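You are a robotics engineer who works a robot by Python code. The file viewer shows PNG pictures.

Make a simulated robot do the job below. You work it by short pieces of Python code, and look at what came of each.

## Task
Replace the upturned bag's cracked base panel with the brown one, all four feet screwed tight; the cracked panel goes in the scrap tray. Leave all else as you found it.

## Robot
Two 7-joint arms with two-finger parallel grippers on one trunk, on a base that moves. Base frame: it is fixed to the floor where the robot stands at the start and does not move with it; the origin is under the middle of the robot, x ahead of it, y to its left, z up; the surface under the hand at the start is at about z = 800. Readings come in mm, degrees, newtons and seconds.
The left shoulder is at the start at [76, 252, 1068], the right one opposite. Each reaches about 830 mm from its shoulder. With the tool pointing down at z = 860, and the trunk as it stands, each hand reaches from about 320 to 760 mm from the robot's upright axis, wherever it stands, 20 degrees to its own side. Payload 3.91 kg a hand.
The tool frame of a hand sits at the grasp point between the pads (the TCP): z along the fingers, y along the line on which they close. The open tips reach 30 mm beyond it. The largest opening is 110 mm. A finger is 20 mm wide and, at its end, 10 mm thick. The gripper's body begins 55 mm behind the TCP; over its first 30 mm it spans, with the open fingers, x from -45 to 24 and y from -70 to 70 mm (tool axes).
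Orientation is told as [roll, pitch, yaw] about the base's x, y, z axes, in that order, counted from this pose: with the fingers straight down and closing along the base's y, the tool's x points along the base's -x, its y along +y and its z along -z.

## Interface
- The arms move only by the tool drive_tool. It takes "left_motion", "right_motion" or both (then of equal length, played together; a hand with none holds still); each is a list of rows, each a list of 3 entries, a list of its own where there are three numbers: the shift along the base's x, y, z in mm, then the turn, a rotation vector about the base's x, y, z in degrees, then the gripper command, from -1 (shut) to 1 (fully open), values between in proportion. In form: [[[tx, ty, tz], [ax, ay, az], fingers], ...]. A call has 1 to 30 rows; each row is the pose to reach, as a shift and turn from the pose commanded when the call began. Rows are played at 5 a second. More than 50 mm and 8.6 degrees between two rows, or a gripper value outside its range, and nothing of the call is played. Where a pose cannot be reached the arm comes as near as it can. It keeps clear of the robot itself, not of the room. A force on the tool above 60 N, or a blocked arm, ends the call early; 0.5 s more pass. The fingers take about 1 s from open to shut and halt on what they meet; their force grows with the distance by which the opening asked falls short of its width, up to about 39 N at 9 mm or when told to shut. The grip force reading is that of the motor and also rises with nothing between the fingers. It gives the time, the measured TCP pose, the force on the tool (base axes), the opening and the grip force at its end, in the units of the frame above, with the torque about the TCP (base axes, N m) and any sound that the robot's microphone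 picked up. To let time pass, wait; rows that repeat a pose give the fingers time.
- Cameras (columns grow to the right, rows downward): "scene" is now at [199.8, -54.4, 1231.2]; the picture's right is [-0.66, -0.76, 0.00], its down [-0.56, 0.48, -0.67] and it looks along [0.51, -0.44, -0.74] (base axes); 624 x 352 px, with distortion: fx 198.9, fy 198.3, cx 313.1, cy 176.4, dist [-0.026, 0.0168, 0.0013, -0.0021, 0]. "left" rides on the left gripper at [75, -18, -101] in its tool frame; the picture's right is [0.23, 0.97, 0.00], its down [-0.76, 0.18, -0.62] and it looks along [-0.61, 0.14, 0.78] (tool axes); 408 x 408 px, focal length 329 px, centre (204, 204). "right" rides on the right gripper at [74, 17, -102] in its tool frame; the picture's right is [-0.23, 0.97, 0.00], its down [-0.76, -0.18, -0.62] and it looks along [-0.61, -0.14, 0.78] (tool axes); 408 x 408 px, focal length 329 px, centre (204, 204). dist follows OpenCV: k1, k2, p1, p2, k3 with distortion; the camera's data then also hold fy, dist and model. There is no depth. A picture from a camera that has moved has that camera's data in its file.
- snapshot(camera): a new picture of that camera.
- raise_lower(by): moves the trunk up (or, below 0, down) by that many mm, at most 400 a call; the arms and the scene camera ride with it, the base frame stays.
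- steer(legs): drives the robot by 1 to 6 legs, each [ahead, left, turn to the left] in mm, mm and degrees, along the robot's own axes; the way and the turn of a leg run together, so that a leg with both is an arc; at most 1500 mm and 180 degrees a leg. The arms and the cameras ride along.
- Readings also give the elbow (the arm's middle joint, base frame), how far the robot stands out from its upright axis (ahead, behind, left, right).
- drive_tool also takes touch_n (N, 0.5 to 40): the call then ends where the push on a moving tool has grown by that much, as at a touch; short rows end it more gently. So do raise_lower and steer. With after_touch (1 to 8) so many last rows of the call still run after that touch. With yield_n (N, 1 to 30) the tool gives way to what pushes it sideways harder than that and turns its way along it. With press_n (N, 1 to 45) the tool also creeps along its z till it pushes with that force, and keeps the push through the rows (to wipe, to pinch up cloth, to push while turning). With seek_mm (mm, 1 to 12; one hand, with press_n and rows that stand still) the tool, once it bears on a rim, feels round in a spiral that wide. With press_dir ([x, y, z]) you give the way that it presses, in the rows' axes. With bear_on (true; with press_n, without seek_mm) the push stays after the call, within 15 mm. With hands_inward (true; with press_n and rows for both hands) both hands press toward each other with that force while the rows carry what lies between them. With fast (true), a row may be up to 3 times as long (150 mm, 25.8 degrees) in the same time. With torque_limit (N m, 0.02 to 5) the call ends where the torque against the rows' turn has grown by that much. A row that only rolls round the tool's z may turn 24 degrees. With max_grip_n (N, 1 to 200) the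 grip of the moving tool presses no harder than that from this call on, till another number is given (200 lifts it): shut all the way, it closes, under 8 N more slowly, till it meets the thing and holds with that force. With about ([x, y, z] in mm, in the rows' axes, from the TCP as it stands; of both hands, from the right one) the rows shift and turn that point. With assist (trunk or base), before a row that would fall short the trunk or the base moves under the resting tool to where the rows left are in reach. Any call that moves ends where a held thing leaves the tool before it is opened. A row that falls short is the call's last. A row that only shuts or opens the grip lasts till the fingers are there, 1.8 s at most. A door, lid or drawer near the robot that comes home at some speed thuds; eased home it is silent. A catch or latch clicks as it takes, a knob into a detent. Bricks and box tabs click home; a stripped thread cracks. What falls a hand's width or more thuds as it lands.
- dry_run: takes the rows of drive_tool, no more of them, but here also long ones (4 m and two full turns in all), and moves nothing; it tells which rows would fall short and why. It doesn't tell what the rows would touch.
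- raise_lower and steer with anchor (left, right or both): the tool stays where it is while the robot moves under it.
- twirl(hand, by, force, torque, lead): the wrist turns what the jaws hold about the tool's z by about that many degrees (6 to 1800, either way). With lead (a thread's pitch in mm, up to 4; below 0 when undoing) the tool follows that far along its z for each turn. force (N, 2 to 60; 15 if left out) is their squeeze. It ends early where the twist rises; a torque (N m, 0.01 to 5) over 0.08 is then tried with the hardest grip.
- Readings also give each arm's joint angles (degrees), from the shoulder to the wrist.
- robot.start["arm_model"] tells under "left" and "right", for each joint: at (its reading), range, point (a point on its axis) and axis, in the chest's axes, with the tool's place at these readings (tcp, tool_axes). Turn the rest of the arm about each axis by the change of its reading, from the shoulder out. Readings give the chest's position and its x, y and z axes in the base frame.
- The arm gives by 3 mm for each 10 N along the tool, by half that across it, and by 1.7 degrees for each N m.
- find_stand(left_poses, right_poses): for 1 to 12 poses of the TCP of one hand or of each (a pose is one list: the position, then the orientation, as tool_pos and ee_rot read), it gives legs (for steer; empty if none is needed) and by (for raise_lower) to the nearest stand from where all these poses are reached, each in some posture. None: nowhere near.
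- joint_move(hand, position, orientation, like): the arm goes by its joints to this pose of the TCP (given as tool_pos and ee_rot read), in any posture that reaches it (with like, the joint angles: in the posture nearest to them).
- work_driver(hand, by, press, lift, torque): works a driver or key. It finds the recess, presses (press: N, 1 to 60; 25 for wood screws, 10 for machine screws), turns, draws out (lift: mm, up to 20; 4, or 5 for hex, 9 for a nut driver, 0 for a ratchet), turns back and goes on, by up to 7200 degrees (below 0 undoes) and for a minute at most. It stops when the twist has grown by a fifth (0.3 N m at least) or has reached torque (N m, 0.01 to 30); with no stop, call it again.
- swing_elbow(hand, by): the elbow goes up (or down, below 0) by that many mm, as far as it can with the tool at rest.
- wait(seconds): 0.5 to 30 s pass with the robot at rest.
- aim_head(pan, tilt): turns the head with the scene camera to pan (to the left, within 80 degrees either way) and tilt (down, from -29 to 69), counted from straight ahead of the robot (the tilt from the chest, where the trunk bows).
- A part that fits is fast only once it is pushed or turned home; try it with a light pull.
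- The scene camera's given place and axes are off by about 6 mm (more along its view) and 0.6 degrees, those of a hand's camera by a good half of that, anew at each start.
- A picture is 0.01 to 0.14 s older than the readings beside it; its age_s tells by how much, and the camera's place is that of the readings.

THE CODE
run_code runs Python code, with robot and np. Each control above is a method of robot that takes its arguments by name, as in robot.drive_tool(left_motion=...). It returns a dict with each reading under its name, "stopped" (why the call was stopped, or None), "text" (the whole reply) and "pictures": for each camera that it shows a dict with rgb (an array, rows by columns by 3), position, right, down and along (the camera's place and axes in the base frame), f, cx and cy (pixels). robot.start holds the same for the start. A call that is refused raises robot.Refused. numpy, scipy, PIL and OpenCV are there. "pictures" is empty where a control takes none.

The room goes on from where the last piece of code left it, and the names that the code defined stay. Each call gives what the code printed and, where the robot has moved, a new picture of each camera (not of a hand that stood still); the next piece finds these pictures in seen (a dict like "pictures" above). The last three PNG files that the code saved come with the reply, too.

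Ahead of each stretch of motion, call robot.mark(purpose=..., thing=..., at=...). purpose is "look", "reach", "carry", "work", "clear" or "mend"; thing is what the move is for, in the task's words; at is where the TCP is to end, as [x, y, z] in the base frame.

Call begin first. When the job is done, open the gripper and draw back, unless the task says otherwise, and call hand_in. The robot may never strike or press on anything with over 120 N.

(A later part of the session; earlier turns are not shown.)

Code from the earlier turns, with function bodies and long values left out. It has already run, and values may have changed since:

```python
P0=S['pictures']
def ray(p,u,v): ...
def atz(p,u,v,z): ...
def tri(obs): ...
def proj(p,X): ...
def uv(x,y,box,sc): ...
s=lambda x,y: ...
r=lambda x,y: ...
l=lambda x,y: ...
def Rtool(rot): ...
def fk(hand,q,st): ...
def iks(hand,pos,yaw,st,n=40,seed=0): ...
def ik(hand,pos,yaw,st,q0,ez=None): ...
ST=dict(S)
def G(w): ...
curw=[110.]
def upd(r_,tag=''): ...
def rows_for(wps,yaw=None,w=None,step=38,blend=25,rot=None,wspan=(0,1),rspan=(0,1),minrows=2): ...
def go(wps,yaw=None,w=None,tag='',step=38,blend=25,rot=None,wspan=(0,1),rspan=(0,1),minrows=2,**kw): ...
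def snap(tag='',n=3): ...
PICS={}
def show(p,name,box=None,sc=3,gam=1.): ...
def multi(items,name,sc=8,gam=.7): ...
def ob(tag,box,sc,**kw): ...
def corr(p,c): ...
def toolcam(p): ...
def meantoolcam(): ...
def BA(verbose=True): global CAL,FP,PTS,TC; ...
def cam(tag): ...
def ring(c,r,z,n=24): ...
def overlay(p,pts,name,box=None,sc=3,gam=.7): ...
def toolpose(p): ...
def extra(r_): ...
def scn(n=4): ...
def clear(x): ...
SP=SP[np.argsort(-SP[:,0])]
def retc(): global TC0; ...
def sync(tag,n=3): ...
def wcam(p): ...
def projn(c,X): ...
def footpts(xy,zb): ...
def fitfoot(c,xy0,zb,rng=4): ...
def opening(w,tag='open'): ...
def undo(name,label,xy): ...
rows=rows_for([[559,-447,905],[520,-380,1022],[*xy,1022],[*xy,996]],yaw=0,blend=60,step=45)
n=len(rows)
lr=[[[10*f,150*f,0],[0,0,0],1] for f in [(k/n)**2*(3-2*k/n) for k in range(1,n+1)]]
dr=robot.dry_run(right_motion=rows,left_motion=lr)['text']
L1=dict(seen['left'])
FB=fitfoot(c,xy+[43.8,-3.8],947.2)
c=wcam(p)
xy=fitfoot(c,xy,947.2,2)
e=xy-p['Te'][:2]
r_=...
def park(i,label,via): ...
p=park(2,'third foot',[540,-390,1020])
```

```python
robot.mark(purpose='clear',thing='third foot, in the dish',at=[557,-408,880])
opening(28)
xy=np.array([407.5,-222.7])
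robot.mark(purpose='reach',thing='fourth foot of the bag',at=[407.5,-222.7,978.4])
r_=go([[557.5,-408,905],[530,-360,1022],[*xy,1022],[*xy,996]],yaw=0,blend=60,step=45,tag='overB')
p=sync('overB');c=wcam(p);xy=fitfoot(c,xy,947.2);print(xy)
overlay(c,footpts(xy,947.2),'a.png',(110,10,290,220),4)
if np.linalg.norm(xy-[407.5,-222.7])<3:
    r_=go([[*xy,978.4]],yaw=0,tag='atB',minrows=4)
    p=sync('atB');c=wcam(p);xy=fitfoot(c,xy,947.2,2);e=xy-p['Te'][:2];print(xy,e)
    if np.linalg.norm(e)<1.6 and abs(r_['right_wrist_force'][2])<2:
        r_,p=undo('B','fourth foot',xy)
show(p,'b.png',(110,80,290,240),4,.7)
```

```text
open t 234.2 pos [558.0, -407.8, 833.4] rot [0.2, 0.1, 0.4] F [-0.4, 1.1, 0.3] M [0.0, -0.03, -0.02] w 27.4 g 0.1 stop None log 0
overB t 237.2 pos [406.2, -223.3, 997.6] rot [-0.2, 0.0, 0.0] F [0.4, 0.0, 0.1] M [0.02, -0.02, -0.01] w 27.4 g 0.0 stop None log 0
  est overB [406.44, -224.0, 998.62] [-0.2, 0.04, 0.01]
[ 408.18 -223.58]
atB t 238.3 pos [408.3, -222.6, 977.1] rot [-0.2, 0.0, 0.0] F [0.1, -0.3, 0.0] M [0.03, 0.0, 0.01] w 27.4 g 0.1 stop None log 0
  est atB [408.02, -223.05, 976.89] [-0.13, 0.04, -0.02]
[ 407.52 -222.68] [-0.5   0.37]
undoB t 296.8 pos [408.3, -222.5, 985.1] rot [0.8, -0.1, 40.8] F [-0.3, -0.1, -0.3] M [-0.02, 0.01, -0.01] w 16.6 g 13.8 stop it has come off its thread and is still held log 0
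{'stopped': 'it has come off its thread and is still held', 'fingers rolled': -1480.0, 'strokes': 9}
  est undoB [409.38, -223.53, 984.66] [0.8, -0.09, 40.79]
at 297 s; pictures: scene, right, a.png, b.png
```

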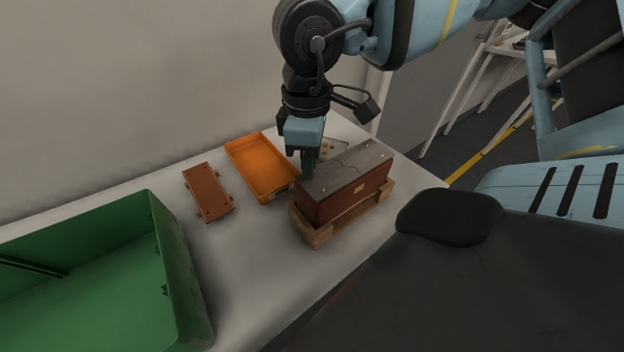

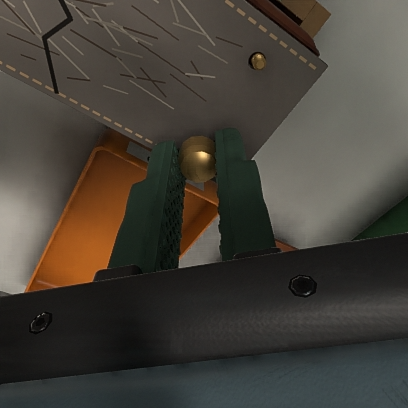

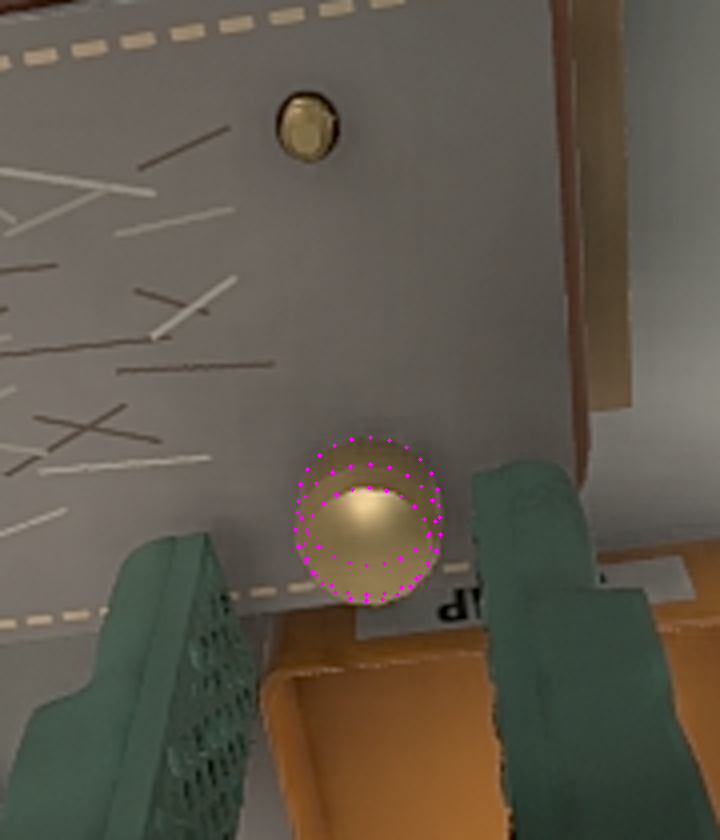

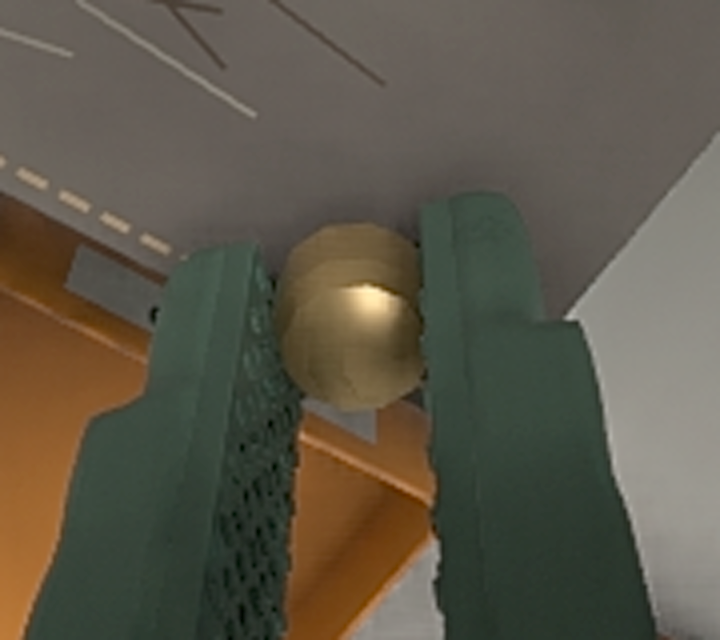

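```python
SP[3]=[535,-440]
p=park(3,'fourth foot',[530,-420,1020])
show(PICS['atA'],'a.png',(130,0,300,150),7,.6)
show(PICS['undoA'],'b.png',(170,60,290,190),9,.6)
show(scn(),'c.png',(280,130,400,250),9,.7)
```

```text
overS3 t 300.0 pos [534.6, -439.1, 851.2] rot [-0.1, 0.0, 0.3] F [0.7, -0.2, -0.2] M [0.0, 0.0, 0.01] w 16.6 g 13.0 stop None log 0
  est overS3 [534.48, -439.23, 851.04] [-0.06, -0.0, 0.25]
set3 t 302.6 pos [535.1, -438.8, 833.7] rot [0.0, 0.0, 0.3] F [0.2, 0.2, 0.3] M [0.01, 0.0, -0.01] w 16.6 g 13.8 stop stopped in row 11 (right hand): the force on the tool changed by as much as was asked; the commanded pose now lies on the row's line, as far along as the tool got log 0
  est set3 [535.36, -439.15, 833.8] [0.02, 0.02, 0.26]
at 303 s; pictures: scene, right, a.png, b.png, c.png
```

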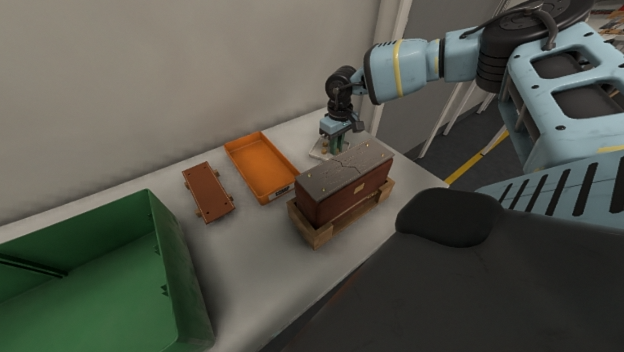

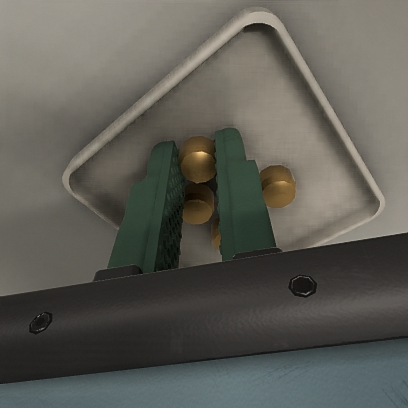

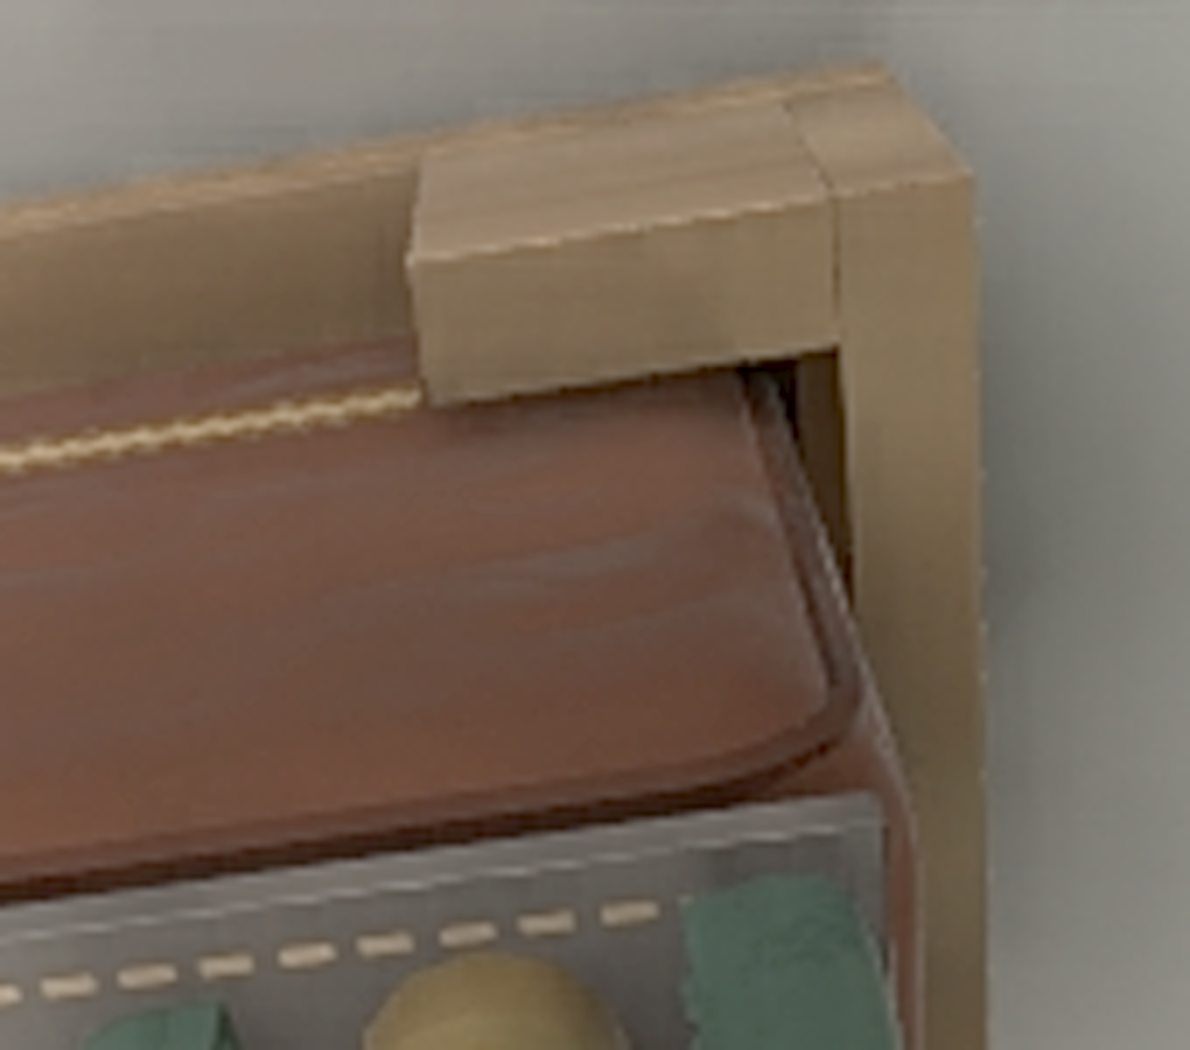

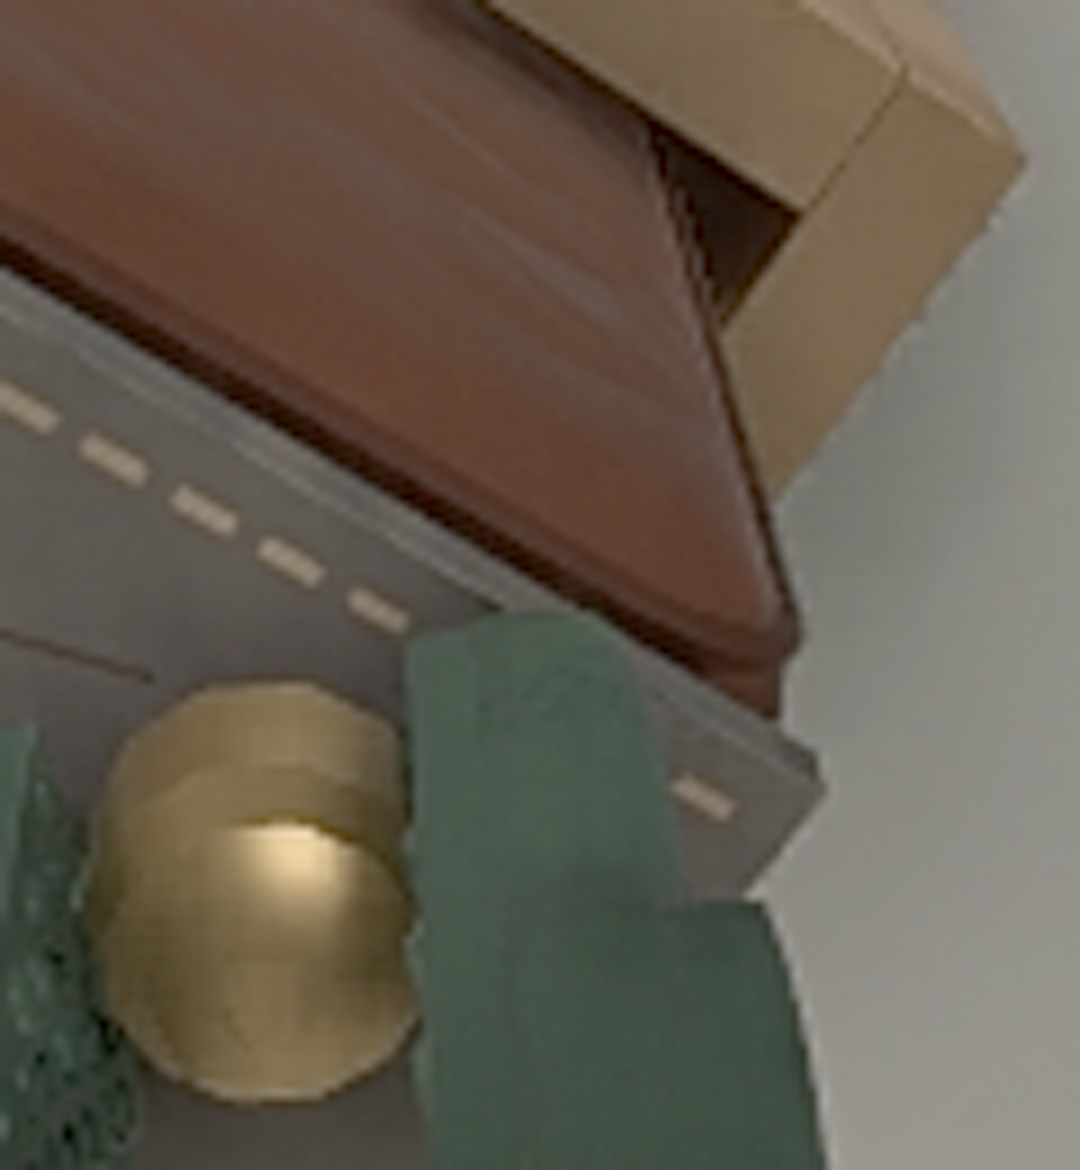

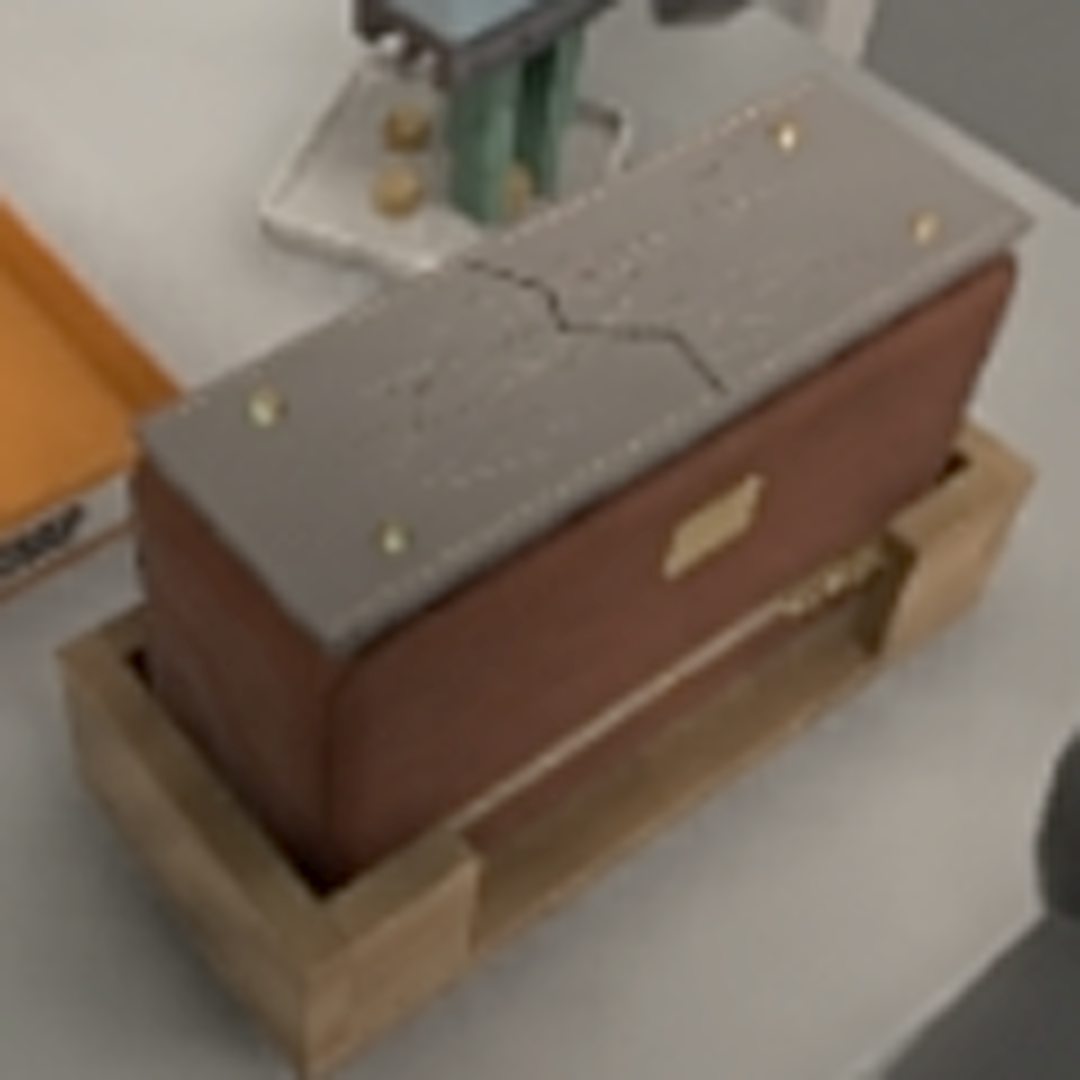

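```python
ca=wcam(PICS['atA']);cu=wcam(PICS['undoA'])
a=lambda x,y:(ca,)+uv(x,y,(130,0),7)
u=lambda x,y:(cu,)+uv(x,y,(170,60),9)
print('outer corner',tri([a(972,175),u(1027,158)]),'inner',tri([a(838,346),u(803,214)]),'panel corner',tri([a(884,826),u(827,792)]),atz(*a(884,826),947.2),atz(*u(827,792),947.2))
print([atz(*a(877,791),z) for z in(944,943,942,941,940)])
print('piping',tri([a(855,715),u(800,640)]))
STUD=dict(C=np.array([350.2,-378.0]),D=np.array([393.6,-382.1]),A=np.array([364.0,-219.0]),B=np.array([407.9,-222.9]))
PC=np.mean(list(STUD.values()),0);v=(STUD['A']+STUD['B']-STUD['C']-STUD['D'])/2;BY=np.degrees(np.arctan2(-v[0],v[1]));print(PC,BY,np.linalg.norm(v))
# scrap tray and brown panel
L0=P0['left']
show(L1,'a.png',(0,40,110,200),7,.7);show(PICS['overA'],'b.png',(330,180,408,250),10,.7)
print(ST['right_joint angles'],ST['right_elbow'])
print(robot.dry_run(right_motion=rows_for([[535,-439,905],[510,-400,1030],[*PC,1030],[*PC,995]],yaw=-95,blend=60,step=45,rspan=(.3,.95)))['text'])
```

```text
outer corner (array([ 336.51, -171.19,  859.06]), [0.13097035974461713, 0.1309703597447246]) inner (array([ 347.32, -184.2 ,  859.59]), [0.001626691822570766, 0.0016266918225036236]) panel corner (array([ 353.47, -191.48,  944.61]), [0.3113839269280348, 0.31138392692794997]) [ 351.92 -191.7   947.2 ] [ 352.75 -192.46  947.2 ]
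[array([ 351.07, -191.62,  944.  ]), array([ 351.52, -191.56,  943.  ]), array([ 351.97, -191.49,  942.  ]), array([ 352.42, -191.43,  941.  ]), array([ 352.86, -191.37,  940.  ])]
piping (array([ 352.65, -191.33,  928.18]), [0.08700550065788981, 0.08700550065784575])
[ 378.92 -300.5 ] -5.046655068357212 159.71916760364113
[-31.0, 122.5, 42.4, 89.3, -74.3, 66.7, -157.7] [260.9, -522.4, 1136.6]
every row is in reach
at 303 s; pictures: scene, a.png, b.png
```

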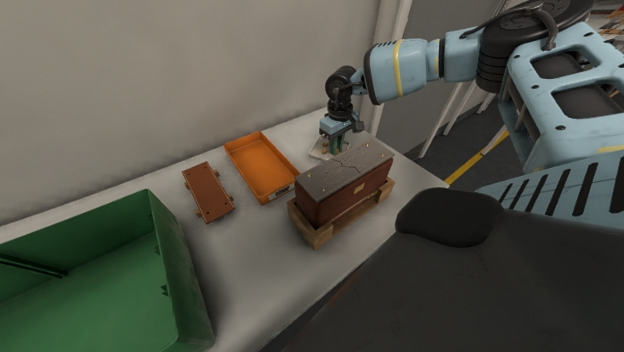

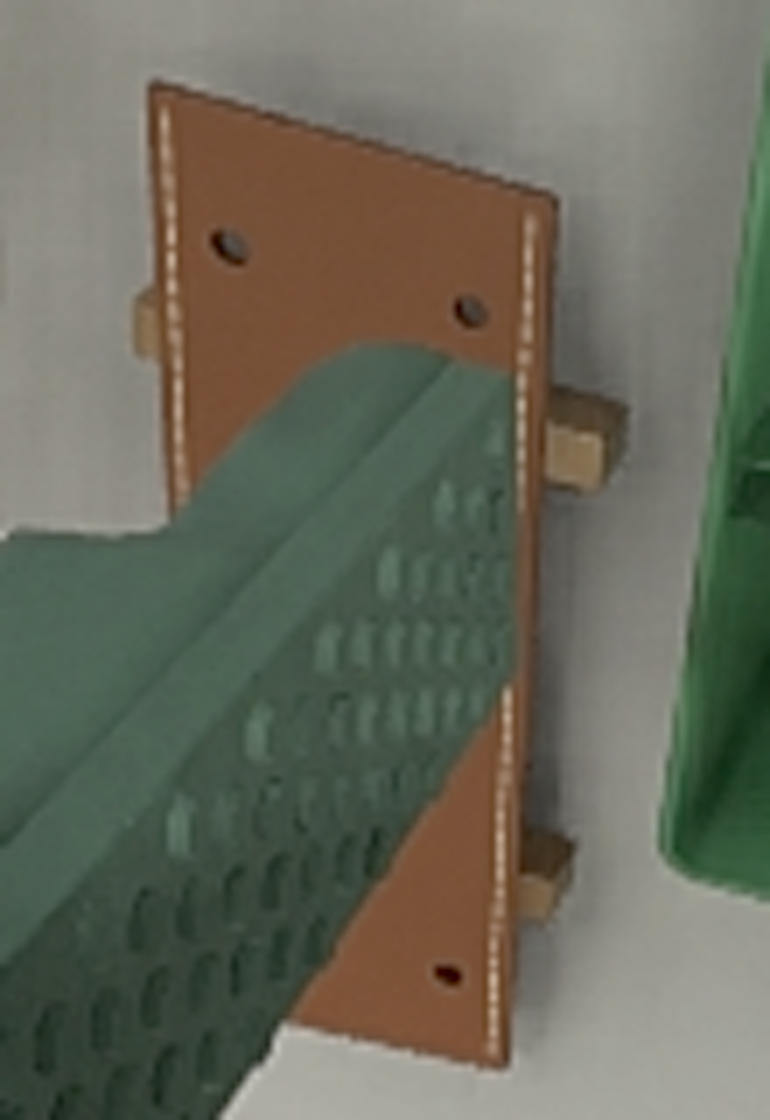

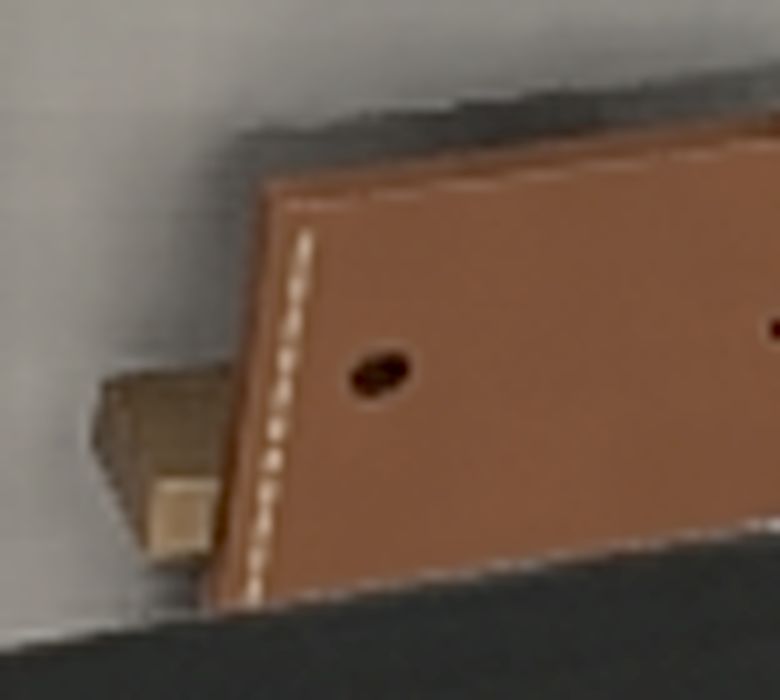

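```python
qc=np.array(ST['right_joint angles'])
for start in ([535,-439,1050],[440,-410,1060]):
  qa=ik('right',np.array(start),0,ST,qc,1170)[0]
  for ez in (1080,1140):
    qb=ik('right',np.r_[PC,1040],-95,ST,np.array([150,70,-100,130,-73,95,-24.]),ez)[0];print(qa.round(),qb.round())
    for t in np.linspace(0,1,9):
        P,Rr,pts=fk('right',qa+(qb-qa)*t,ST);print('   ',P.round(),Rr[:,2],pts[3].round())
```

```text
[ -25.  122.   70.   81.  -75.  102. -159.] [124.  64. -60. 126. -69. 115. -19.]
    [ 535. -439. 1050.] [ 0. -0. -1.] [ 246. -522. 1170.]
    [ 482. -494. 1076.] [ 0.02 -0.04 -1.  ] [ 187. -546. 1184.]
    [ 431. -527. 1074.] [ 0.02 -0.01 -1.  ] [ 136. -565. 1170.]
    [ 396. -532. 1053.] [ 0.02  0.07 -1.  ] [ 104. -578. 1137.]
    [ 382. -509. 1026.] [ 0.01  0.17 -0.99] [  98. -585. 1096.]
    [ 384. -463. 1010.] [-0.01  0.24 -0.97] [ 118. -584. 1061.]
    [ 390. -405. 1009.] [-0.04  0.24 -0.97] [ 157. -576. 1045.]
    [ 389. -347. 1022.] [-0.04  0.16 -0.99] [ 203. -561. 1054.]
    [ 379. -300. 1040.] [ 0.  0. -1.] [ 244. -540. 1090.]
[ -25.  122.   70.   81.  -75.  102. -159.] [148.  67. -88. 126. -66. 105. -23.]
    [ 535. -439. 1050.] [ 0. -0. -1.] [ 246. -522. 1170.]
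    [ 482. -499. 1080.] [ 0.03 -0.05 -1.  ] [ 182. -545. 1189.]
    [ 430. -534. 1077.] [ 0.05 -0.01 -1.  ] [ 127. -565. 1177.]
    [ 398. -537. 1051.] [ 0.06  0.09 -0.99] [  94. -578. 1142.]
    [ 389. -507. 1022.] [ 0.06  0.2  -0.98] [  91. -585. 1101.]
    [ 395. -453. 1007.] [ 0.03  0.28 -0.96] [ 115. -584. 1071.]
    [ 401. -390. 1010.] [-0.    0.28 -0.96] [ 154. -577. 1066.]
    [ 396. -334. 1024.] [-0.02  0.18 -0.98] [ 194. -564. 1090.]
    [ 379. -301. 1040.] [-0.  0. -1.] [ 217. -547. 1140.]
[  -8.  111.   61.  105.  -69.  103. -146.] [124.  64. -60. 126. -69. 115. -19.]
    [ 440. -410. 1060.] [ 0. -0. -1.] [ 179. -554. 1170.]
    [ 408. -446. 1061.] [ 0.01  0.01 -1.  ] [ 137. -568. 1160.]
    [ 383. -464. 1050.] [ 0.01  0.07 -1.  ] [ 109. -579. 1134.]
    [ 369. -462. 1033.] [ 0.01  0.14 -0.99] [  99. -584. 1101.]
    [ 366. -442. 1017.] [-0.    0.2  -0.98] [ 108. -585. 1070.]
    [ 371. -410. 1010.] [-0.02  0.23 -0.97] [ 134. -581. 1048.]
    [ 377. -370. 1013.] [-0.03  0.22 -0.98] [ 171. -571. 1042.]
    [ 381. -332. 1024.] [-0.03  0.14 -0.99] [ 211. -558. 1056.]
    [ 379. -300. 1040.] [ 0.  0. -1.] [ 244. -540. 1090.]
[  -8.  111.   61.  105.  -69.  103. -146.] [148.  67. -88. 126. -66. 105. -23.]
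    [ 440. -410. 1060.] [ 0. -0. -1.] [ 179. -554. 1170.]
    [ 409. -447. 1061.] [ 0.02  0.02 -1.  ] [ 134. -568. 1163.]
    [ 385. -464. 1048.] [ 0.03  0.08 -1.  ] [ 104. -578. 1138.]
    [ 373. -458. 1030.] [ 0.03  0.17 -0.98] [  94. -584. 1106.]
    [ 374. -433. 1015.] [ 0.03  0.25 -0.97] [ 106. -585. 1077.]
    [ 381. -394. 1009.] [ 0.    0.28 -0.96] [ 134. -581. 1062.]
    [ 386. -353. 1014.] [-0.02  0.25 -0.97] [ 169. -573. 1067.]
    [ 385. -319. 1026.] [-0.02  0.15 -0.99] [ 200. -561. 1095.]
    [ 379. -301. 1040.] [-0.  0. -1.] [ 217. -547. 1140.]
at 303 s; pictures: none, as the robot has not moved
```

```python
robot.mark(purpose='clear',thing='fourth foot, in the dish',at=[535,-439,880])
opening(28)
robot.mark(purpose='reach',thing='cracked base panel',at=[378.9,-300.5,973])
go([[535.3,-439.2,930],[490,-420,1045]],yaw=0,blend=60,step=45,tag='up')
qb=ik('right',np.r_[PC,1038],-95,ST,np.array([150,70,-100,130,-73,95,-24.]),1130)[0]
r_=upd(robot.joint_move(hand='right',position=[378.9,-300.5,1038],orientation=[0,0,-95],like=qb.tolist()),'jm');print(r_['text'])
p=sync('highP');show(p,'a.png',(0,0,408,300),3,.8)
```

```text
open t 303.1 pos [535.1, -438.8, 833.7] rot [0.0, 0.0, 0.3] F [-0.1, 0.1, 0.7] M [-0.02, -0.01, 0.01] w 27.6 g 0.1 stop None log 0
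up t 305.2 pos [490.1, -420.9, 1044.8] rot [0.1, -0.2, -0.3] F [0.6, 0.3, 0.3] M [0.0, 0.0, -0.01] w 27.6 g 0.1 stop None log 0
jm t 311.2 pos [379.0, -300.1, 1038.6] rot [0.1, -0.2, -95.1] F [0.1, -0.2, 0.2] M [-0.02, 0.01, -0.04] w 27.6 g 0.2 stop None log 0
time_s: 311.2
left_tool_pos: [441.1, 125.0, 1165.4]
left_ee_rot: [0.0, 0.0, 0.1]
left_wrist_force: [-0.1, 0.0, -0.6]
left_torque: [0.02, 0.01, 0.01]
left_grip_width: 110.2
left_grasp_force: 0.1
left_joint angles: [151.8, 28.6, -78.4, 93.6, 120.0, -112.3, 73.8]
left_elbow: [338.0, 385.0, 1226.4]
right_tool_pos: [379.0, -300.1, 1038.6]
right_ee_rot: [0.1, -0.2, -95.1]
right_wrist_force: [0.1, -0.2, 0.2]
right_torque: [-0.02, 0.01, -0.04]
right_grip_width: 27.6
right_grasp_force: 0.2
right_joint angles: [139.9, 66.7, -78.7, 125.9, -67.2, 107.9, -21.4]
right_elbow: [225.2, -543.2, 1124.3]
trunk travel left (down, up): [-332.0, 183.0]
robot x, y, heading: [-0.6, 5.3, -0.1]
stands out: [487.0, 310.0, 456.0, 615.0]
chest position: [58.2, 0.7, 1078.6]
chest axes: [[0.8492, 0.0, -0.528], [0.0, 1.0, -0.0001], [0.528, 0.0, 0.8492]]
head pan, tilt: [-40.9, 47.6]
  est highP [378.32, -299.38, 1037.93] [0.1, -0.15, -95.11]
at 311 s; pictures: scene, right, a.png
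```

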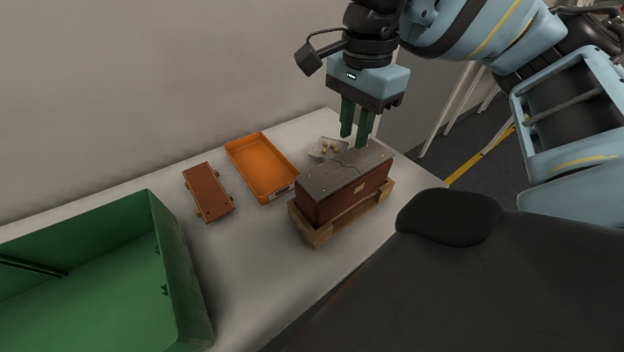

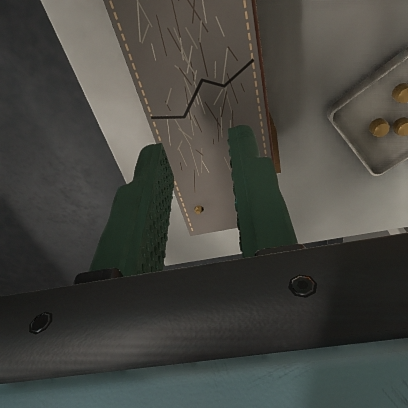

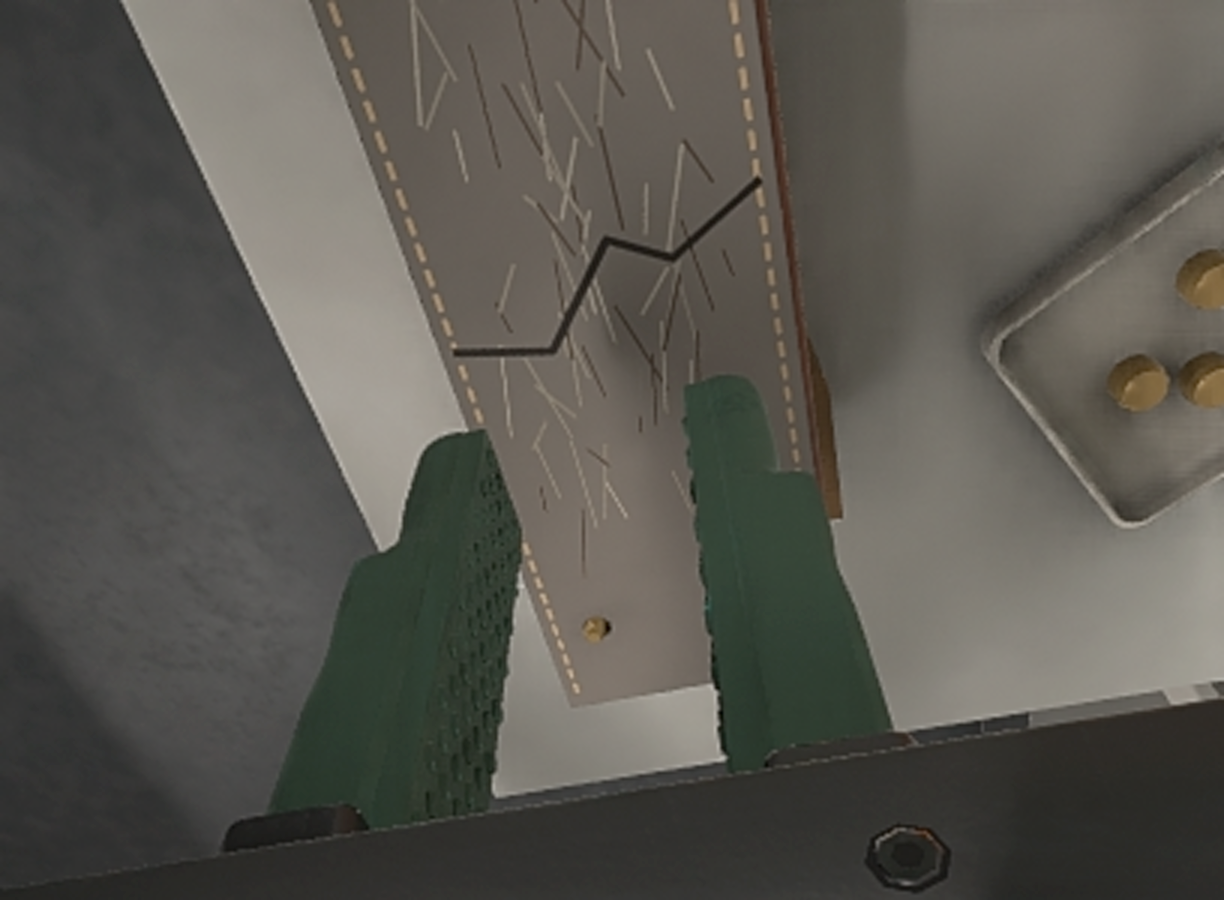

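```python
c=wcam(p)
for n,(x,y) in dict(p_k0=(455,352),p_k1=(553,350),p_k2=(606,240),p_k3=(672,257),p_k4=(760,179),p_c3=(570,708)).items():
    print(n,atz(c,*uv(x,y,(0,0),3),947.2),PTS[n])
ax=np.array([np.cos(np.radians(-5.05)),np.sin(np.radians(-5.05))]);ay=np.array([-ax[1],ax[0]])
def bagxy(X): d=np.array(X[:2])-PC;return np.array([d@ax,d@ay])
print([bagxy(atz(c,*uv(x,y,(0,0),3),947.2)) for x,y in[(310,0),(466,430),(570,708),(754,0),(812,470)]])
r_=go([[*PC,984]],yaw=-95,w=84,wspan=(0,.7),tag='overP',minrows=5)
p=sync('overP');show(p,'a.png',(40,0,360,290),4,.8)
```

```text
p_k0 [ 346.93 -298.84  947.2 ] [ 345.43 -298.5   947.19]
p_k1 [ 366.11 -304.73  947.2 ] [ 364.97 -304.45  947.2 ]
p_k2 [ 383.41 -287.16  947.2 ] [ 382.38 -286.73  947.19]
p_k3 [ 394.44 -294.2   947.2 ] [ 393.56 -294.04  947.2 ]
p_k4 [ 413.71 -285.59  947.2 ] [ 412.62 -285.31  947.17]
p_c3 [ 334.88 -401.48  947.2 ] [ 333.32 -401.31  947.13]
[array([-35.24,  62.91]), array([-35.52, -18.63]), array([ -34.98, -104.47]), array([36.25, 46.08]), array([ 36.12, -45.72])]
overP t 312.6 pos [379.3, -301.9, 983.2] rot [-0.2, 0.1, -95.1] F [0.1, 0.1, 0.5] M [0.0, -0.01, -0.01] w 83.8 g 0.0 stop None log 0
  est overP [379.03, -301.61, 983.13] [-0.28, 0.09, -95.02]
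at 313 s; pictures: scene, right, a.png
```

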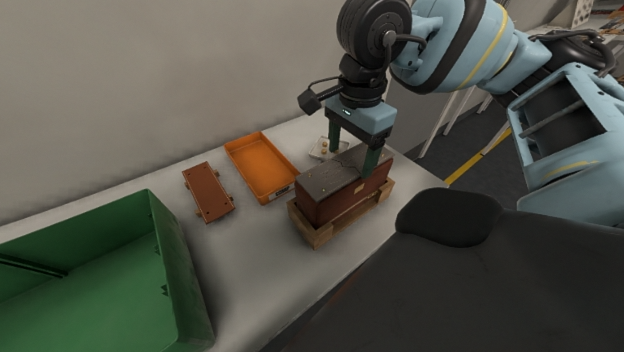

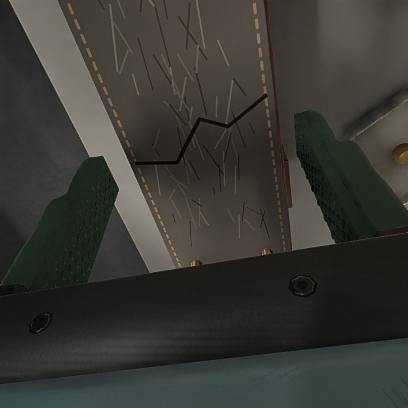

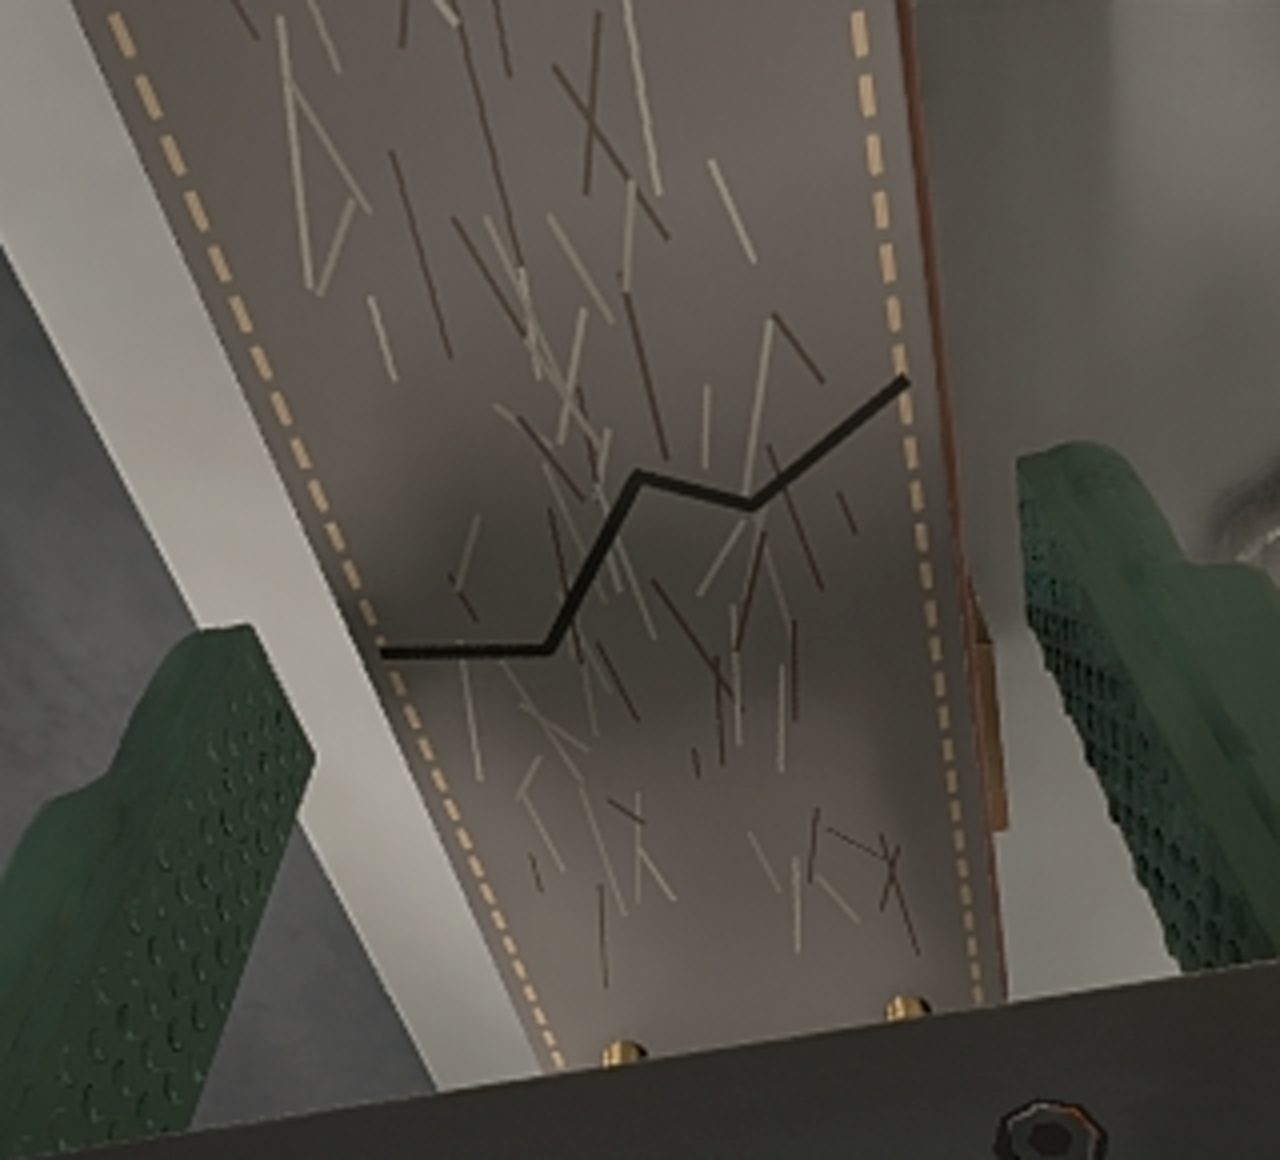

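```python
c=wcam(p)
K=dict(p_k0=(380,654),p_k1=(548,649),p_k2=(639,475),p_k3=(751,506),p_k4=(907,379))
for n,(x,y) in K.items(): print(n,atz(c,*uv(x,y,(40,0),4),947.2),PTS[n])
print([bagxy(atz(c,*uv(x,y,(40,0),4),947.2)) for x,y in[(72,0),(545,1075),(894,0),(965,680)]])
r_=go([[379.3,-300.6,973.2]],yaw=-95,tag='atP',minrows=3)
p=sync('atP');show(p,'a.png',(40,0,360,290),4,.8)
```

```text
p_k0 [ 346.45 -299.86  947.2 ] [ 345.43 -298.5   947.19]
p_k1 [ 366.01 -305.47  947.2 ] [ 364.97 -304.45  947.2 ]
p_k2 [ 383.53 -287.84  947.2 ] [ 382.38 -286.73  947.19]
p_k3 [ 394.22 -295.17  947.2 ] [ 393.56 -294.04  947.2 ]
p_k4 [ 413.58 -286.44  947.2 ] [ 412.62 -285.31  947.17]
[array([-35.04,  67.77]), array([-34.51, -80.81]), array([35.97, 51.24]), array([ 36.  , -21.71])]
atP t 313.6 pos [379.1, -302.7, 973.9] rot [0.1, -0.2, -95.0] F [0.3, -0.1, 0.1] M [0.02, 0.0, 0.02] w 83.8 g 0.1 stop None log 0
  est atP [378.96, -301.15, 974.07] [0.07, -0.21, -95.01]
at 314 s; pictures: scene, right, a.png
```

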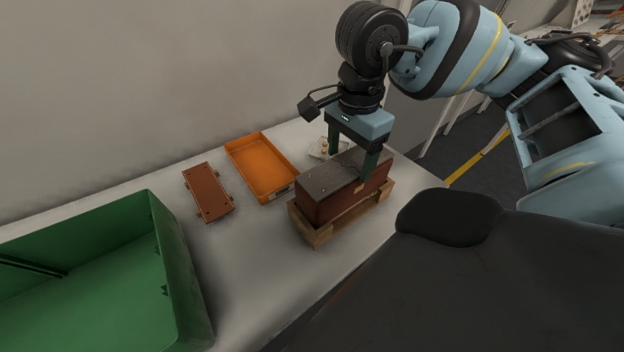

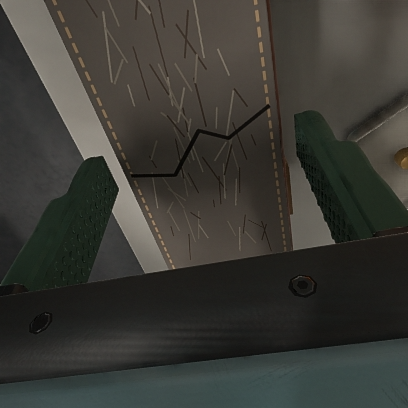

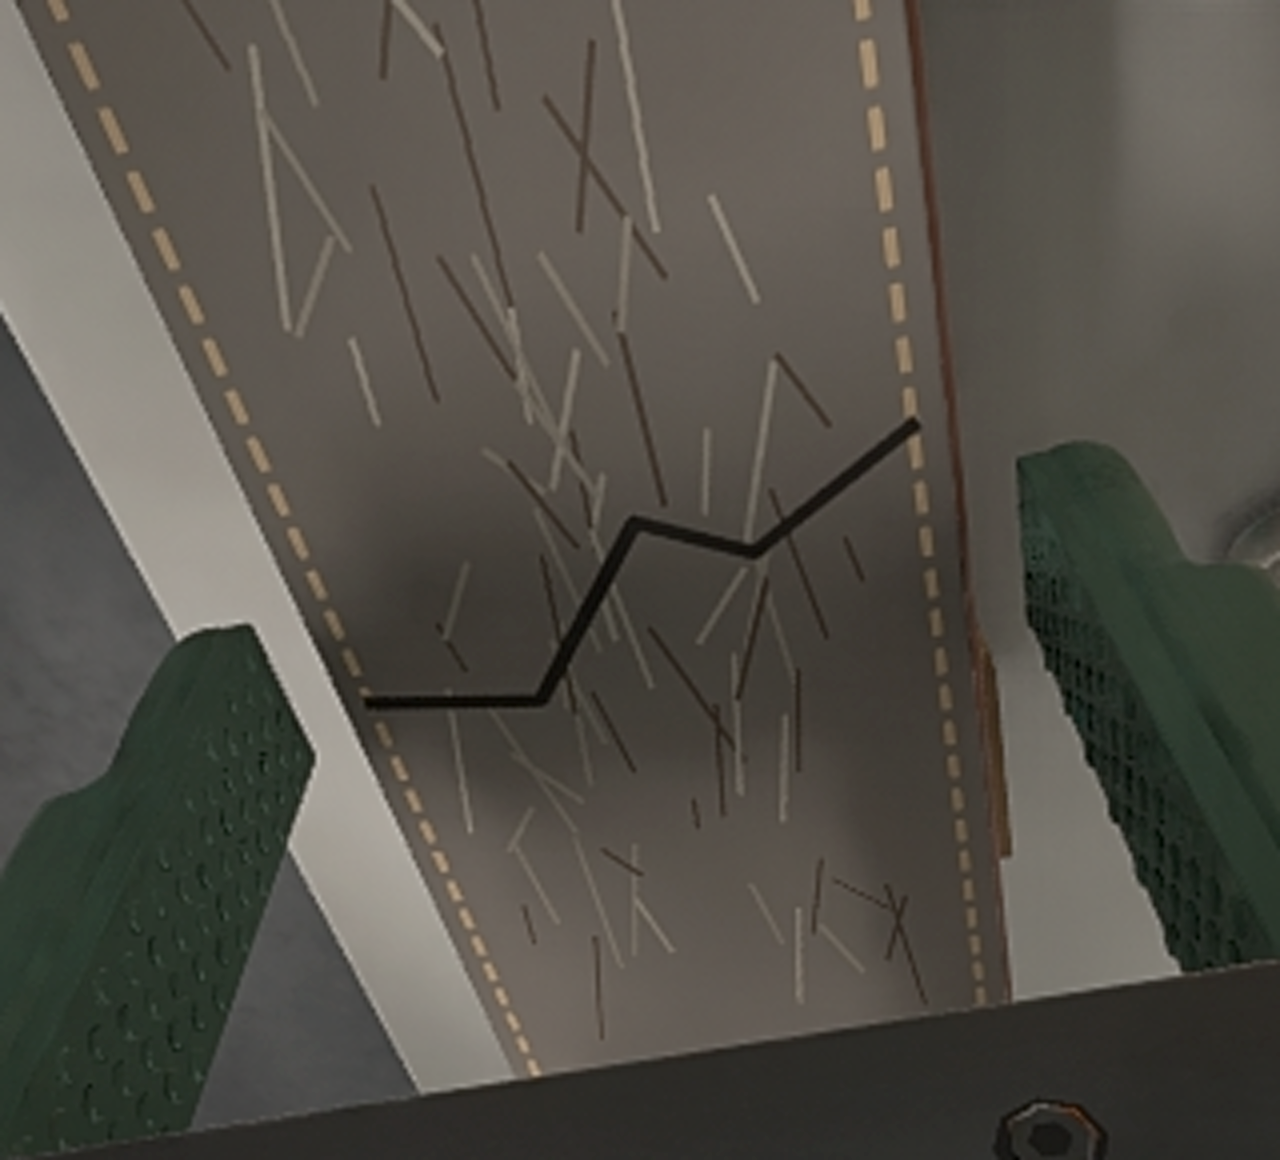

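```python
curw[0]=0
r_=upd(robot.drive_tool(right_motion=[[[.4,0,-.7],[0,0,0],G(78)],[[.4,0,-.7],[0,0,0],-1]],max_grip_n=25),'gripP')
p=sync('gripP');show(p,'a.png',(40,0,360,290),4,.8)
```

```text
gripP t 314.5 pos [379.7, -300.6, 973.1] rot [0.2, -0.2, -95.0] F [0.3, -0.6, -0.5] M [-0.04, -0.02, -0.01] w 71.0 g 22.3 stop None log 0
  est gripP [379.15, -300.18, 973.38] [0.17, -0.2, -95.0]
at 315 s; pictures: scene, right, a.png
```

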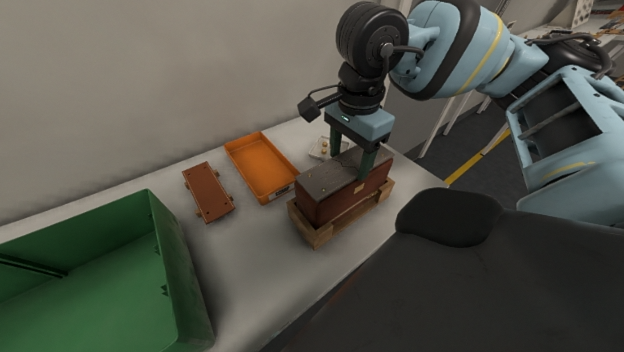

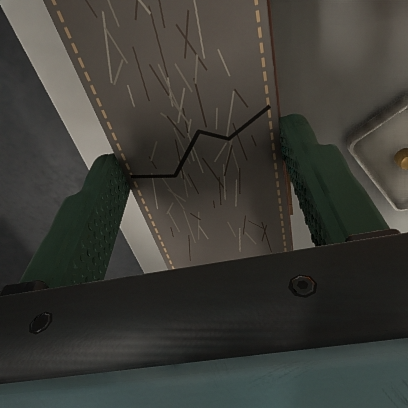

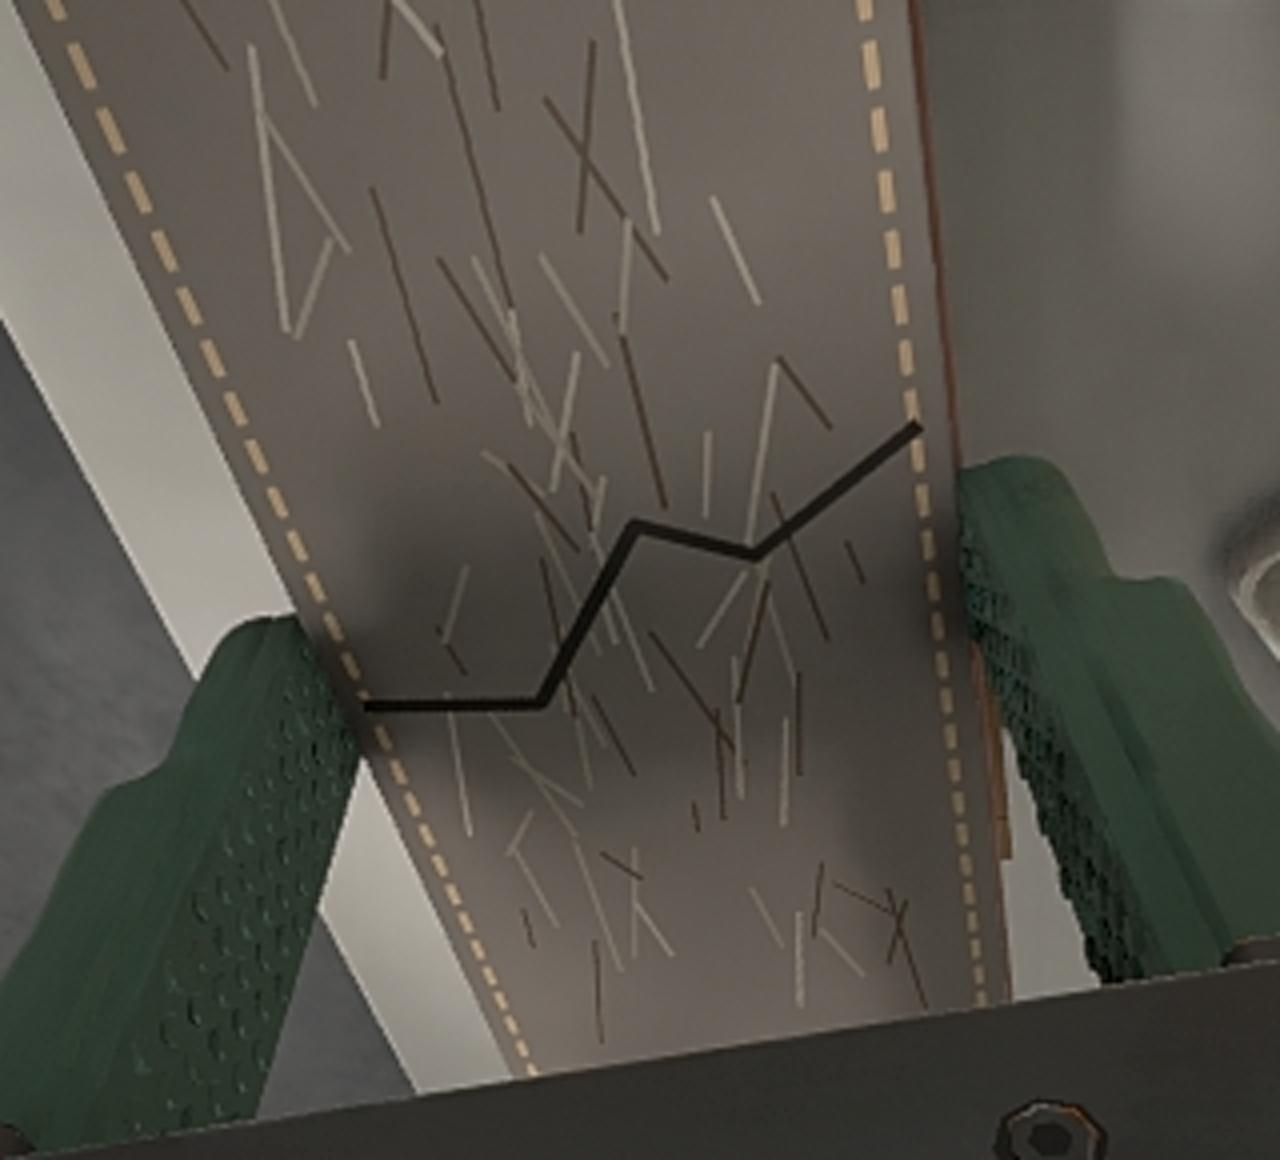

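```python
robot.mark(purpose='carry',thing='cracked panel to the scrap tray',at=[620,-225,836])
r_=upd(robot.drive_tool(right_motion=[[[0,0,z],[0,0,0],-1] for z in(2,6,11,16,21)],touch_n=6),'liftP')
p=sync('liftP');sc_=scn();show(sc_,'a.png',(210,110,400,250),6,.7)
show(P0['left'],'b.png',(0,10,120,220),5,.7)
show(PICS['undoB'],'c.png',(10,120,240,300),5,.7)
```

```text
liftP t 315.9 pos [380.5, -301.3, 994.1] rot [0.2, -0.1, -95.0] F [-0.6, -0.2, -0.1] M [-0.01, -0.01, 0.02] w 71.0 g 22.0 stop None log 0
  est liftP [380.52, -300.28, 994.79] [0.22, -0.09, -95.0]
at 316 s; pictures: scene, right, a.png, b.png, c.png
```

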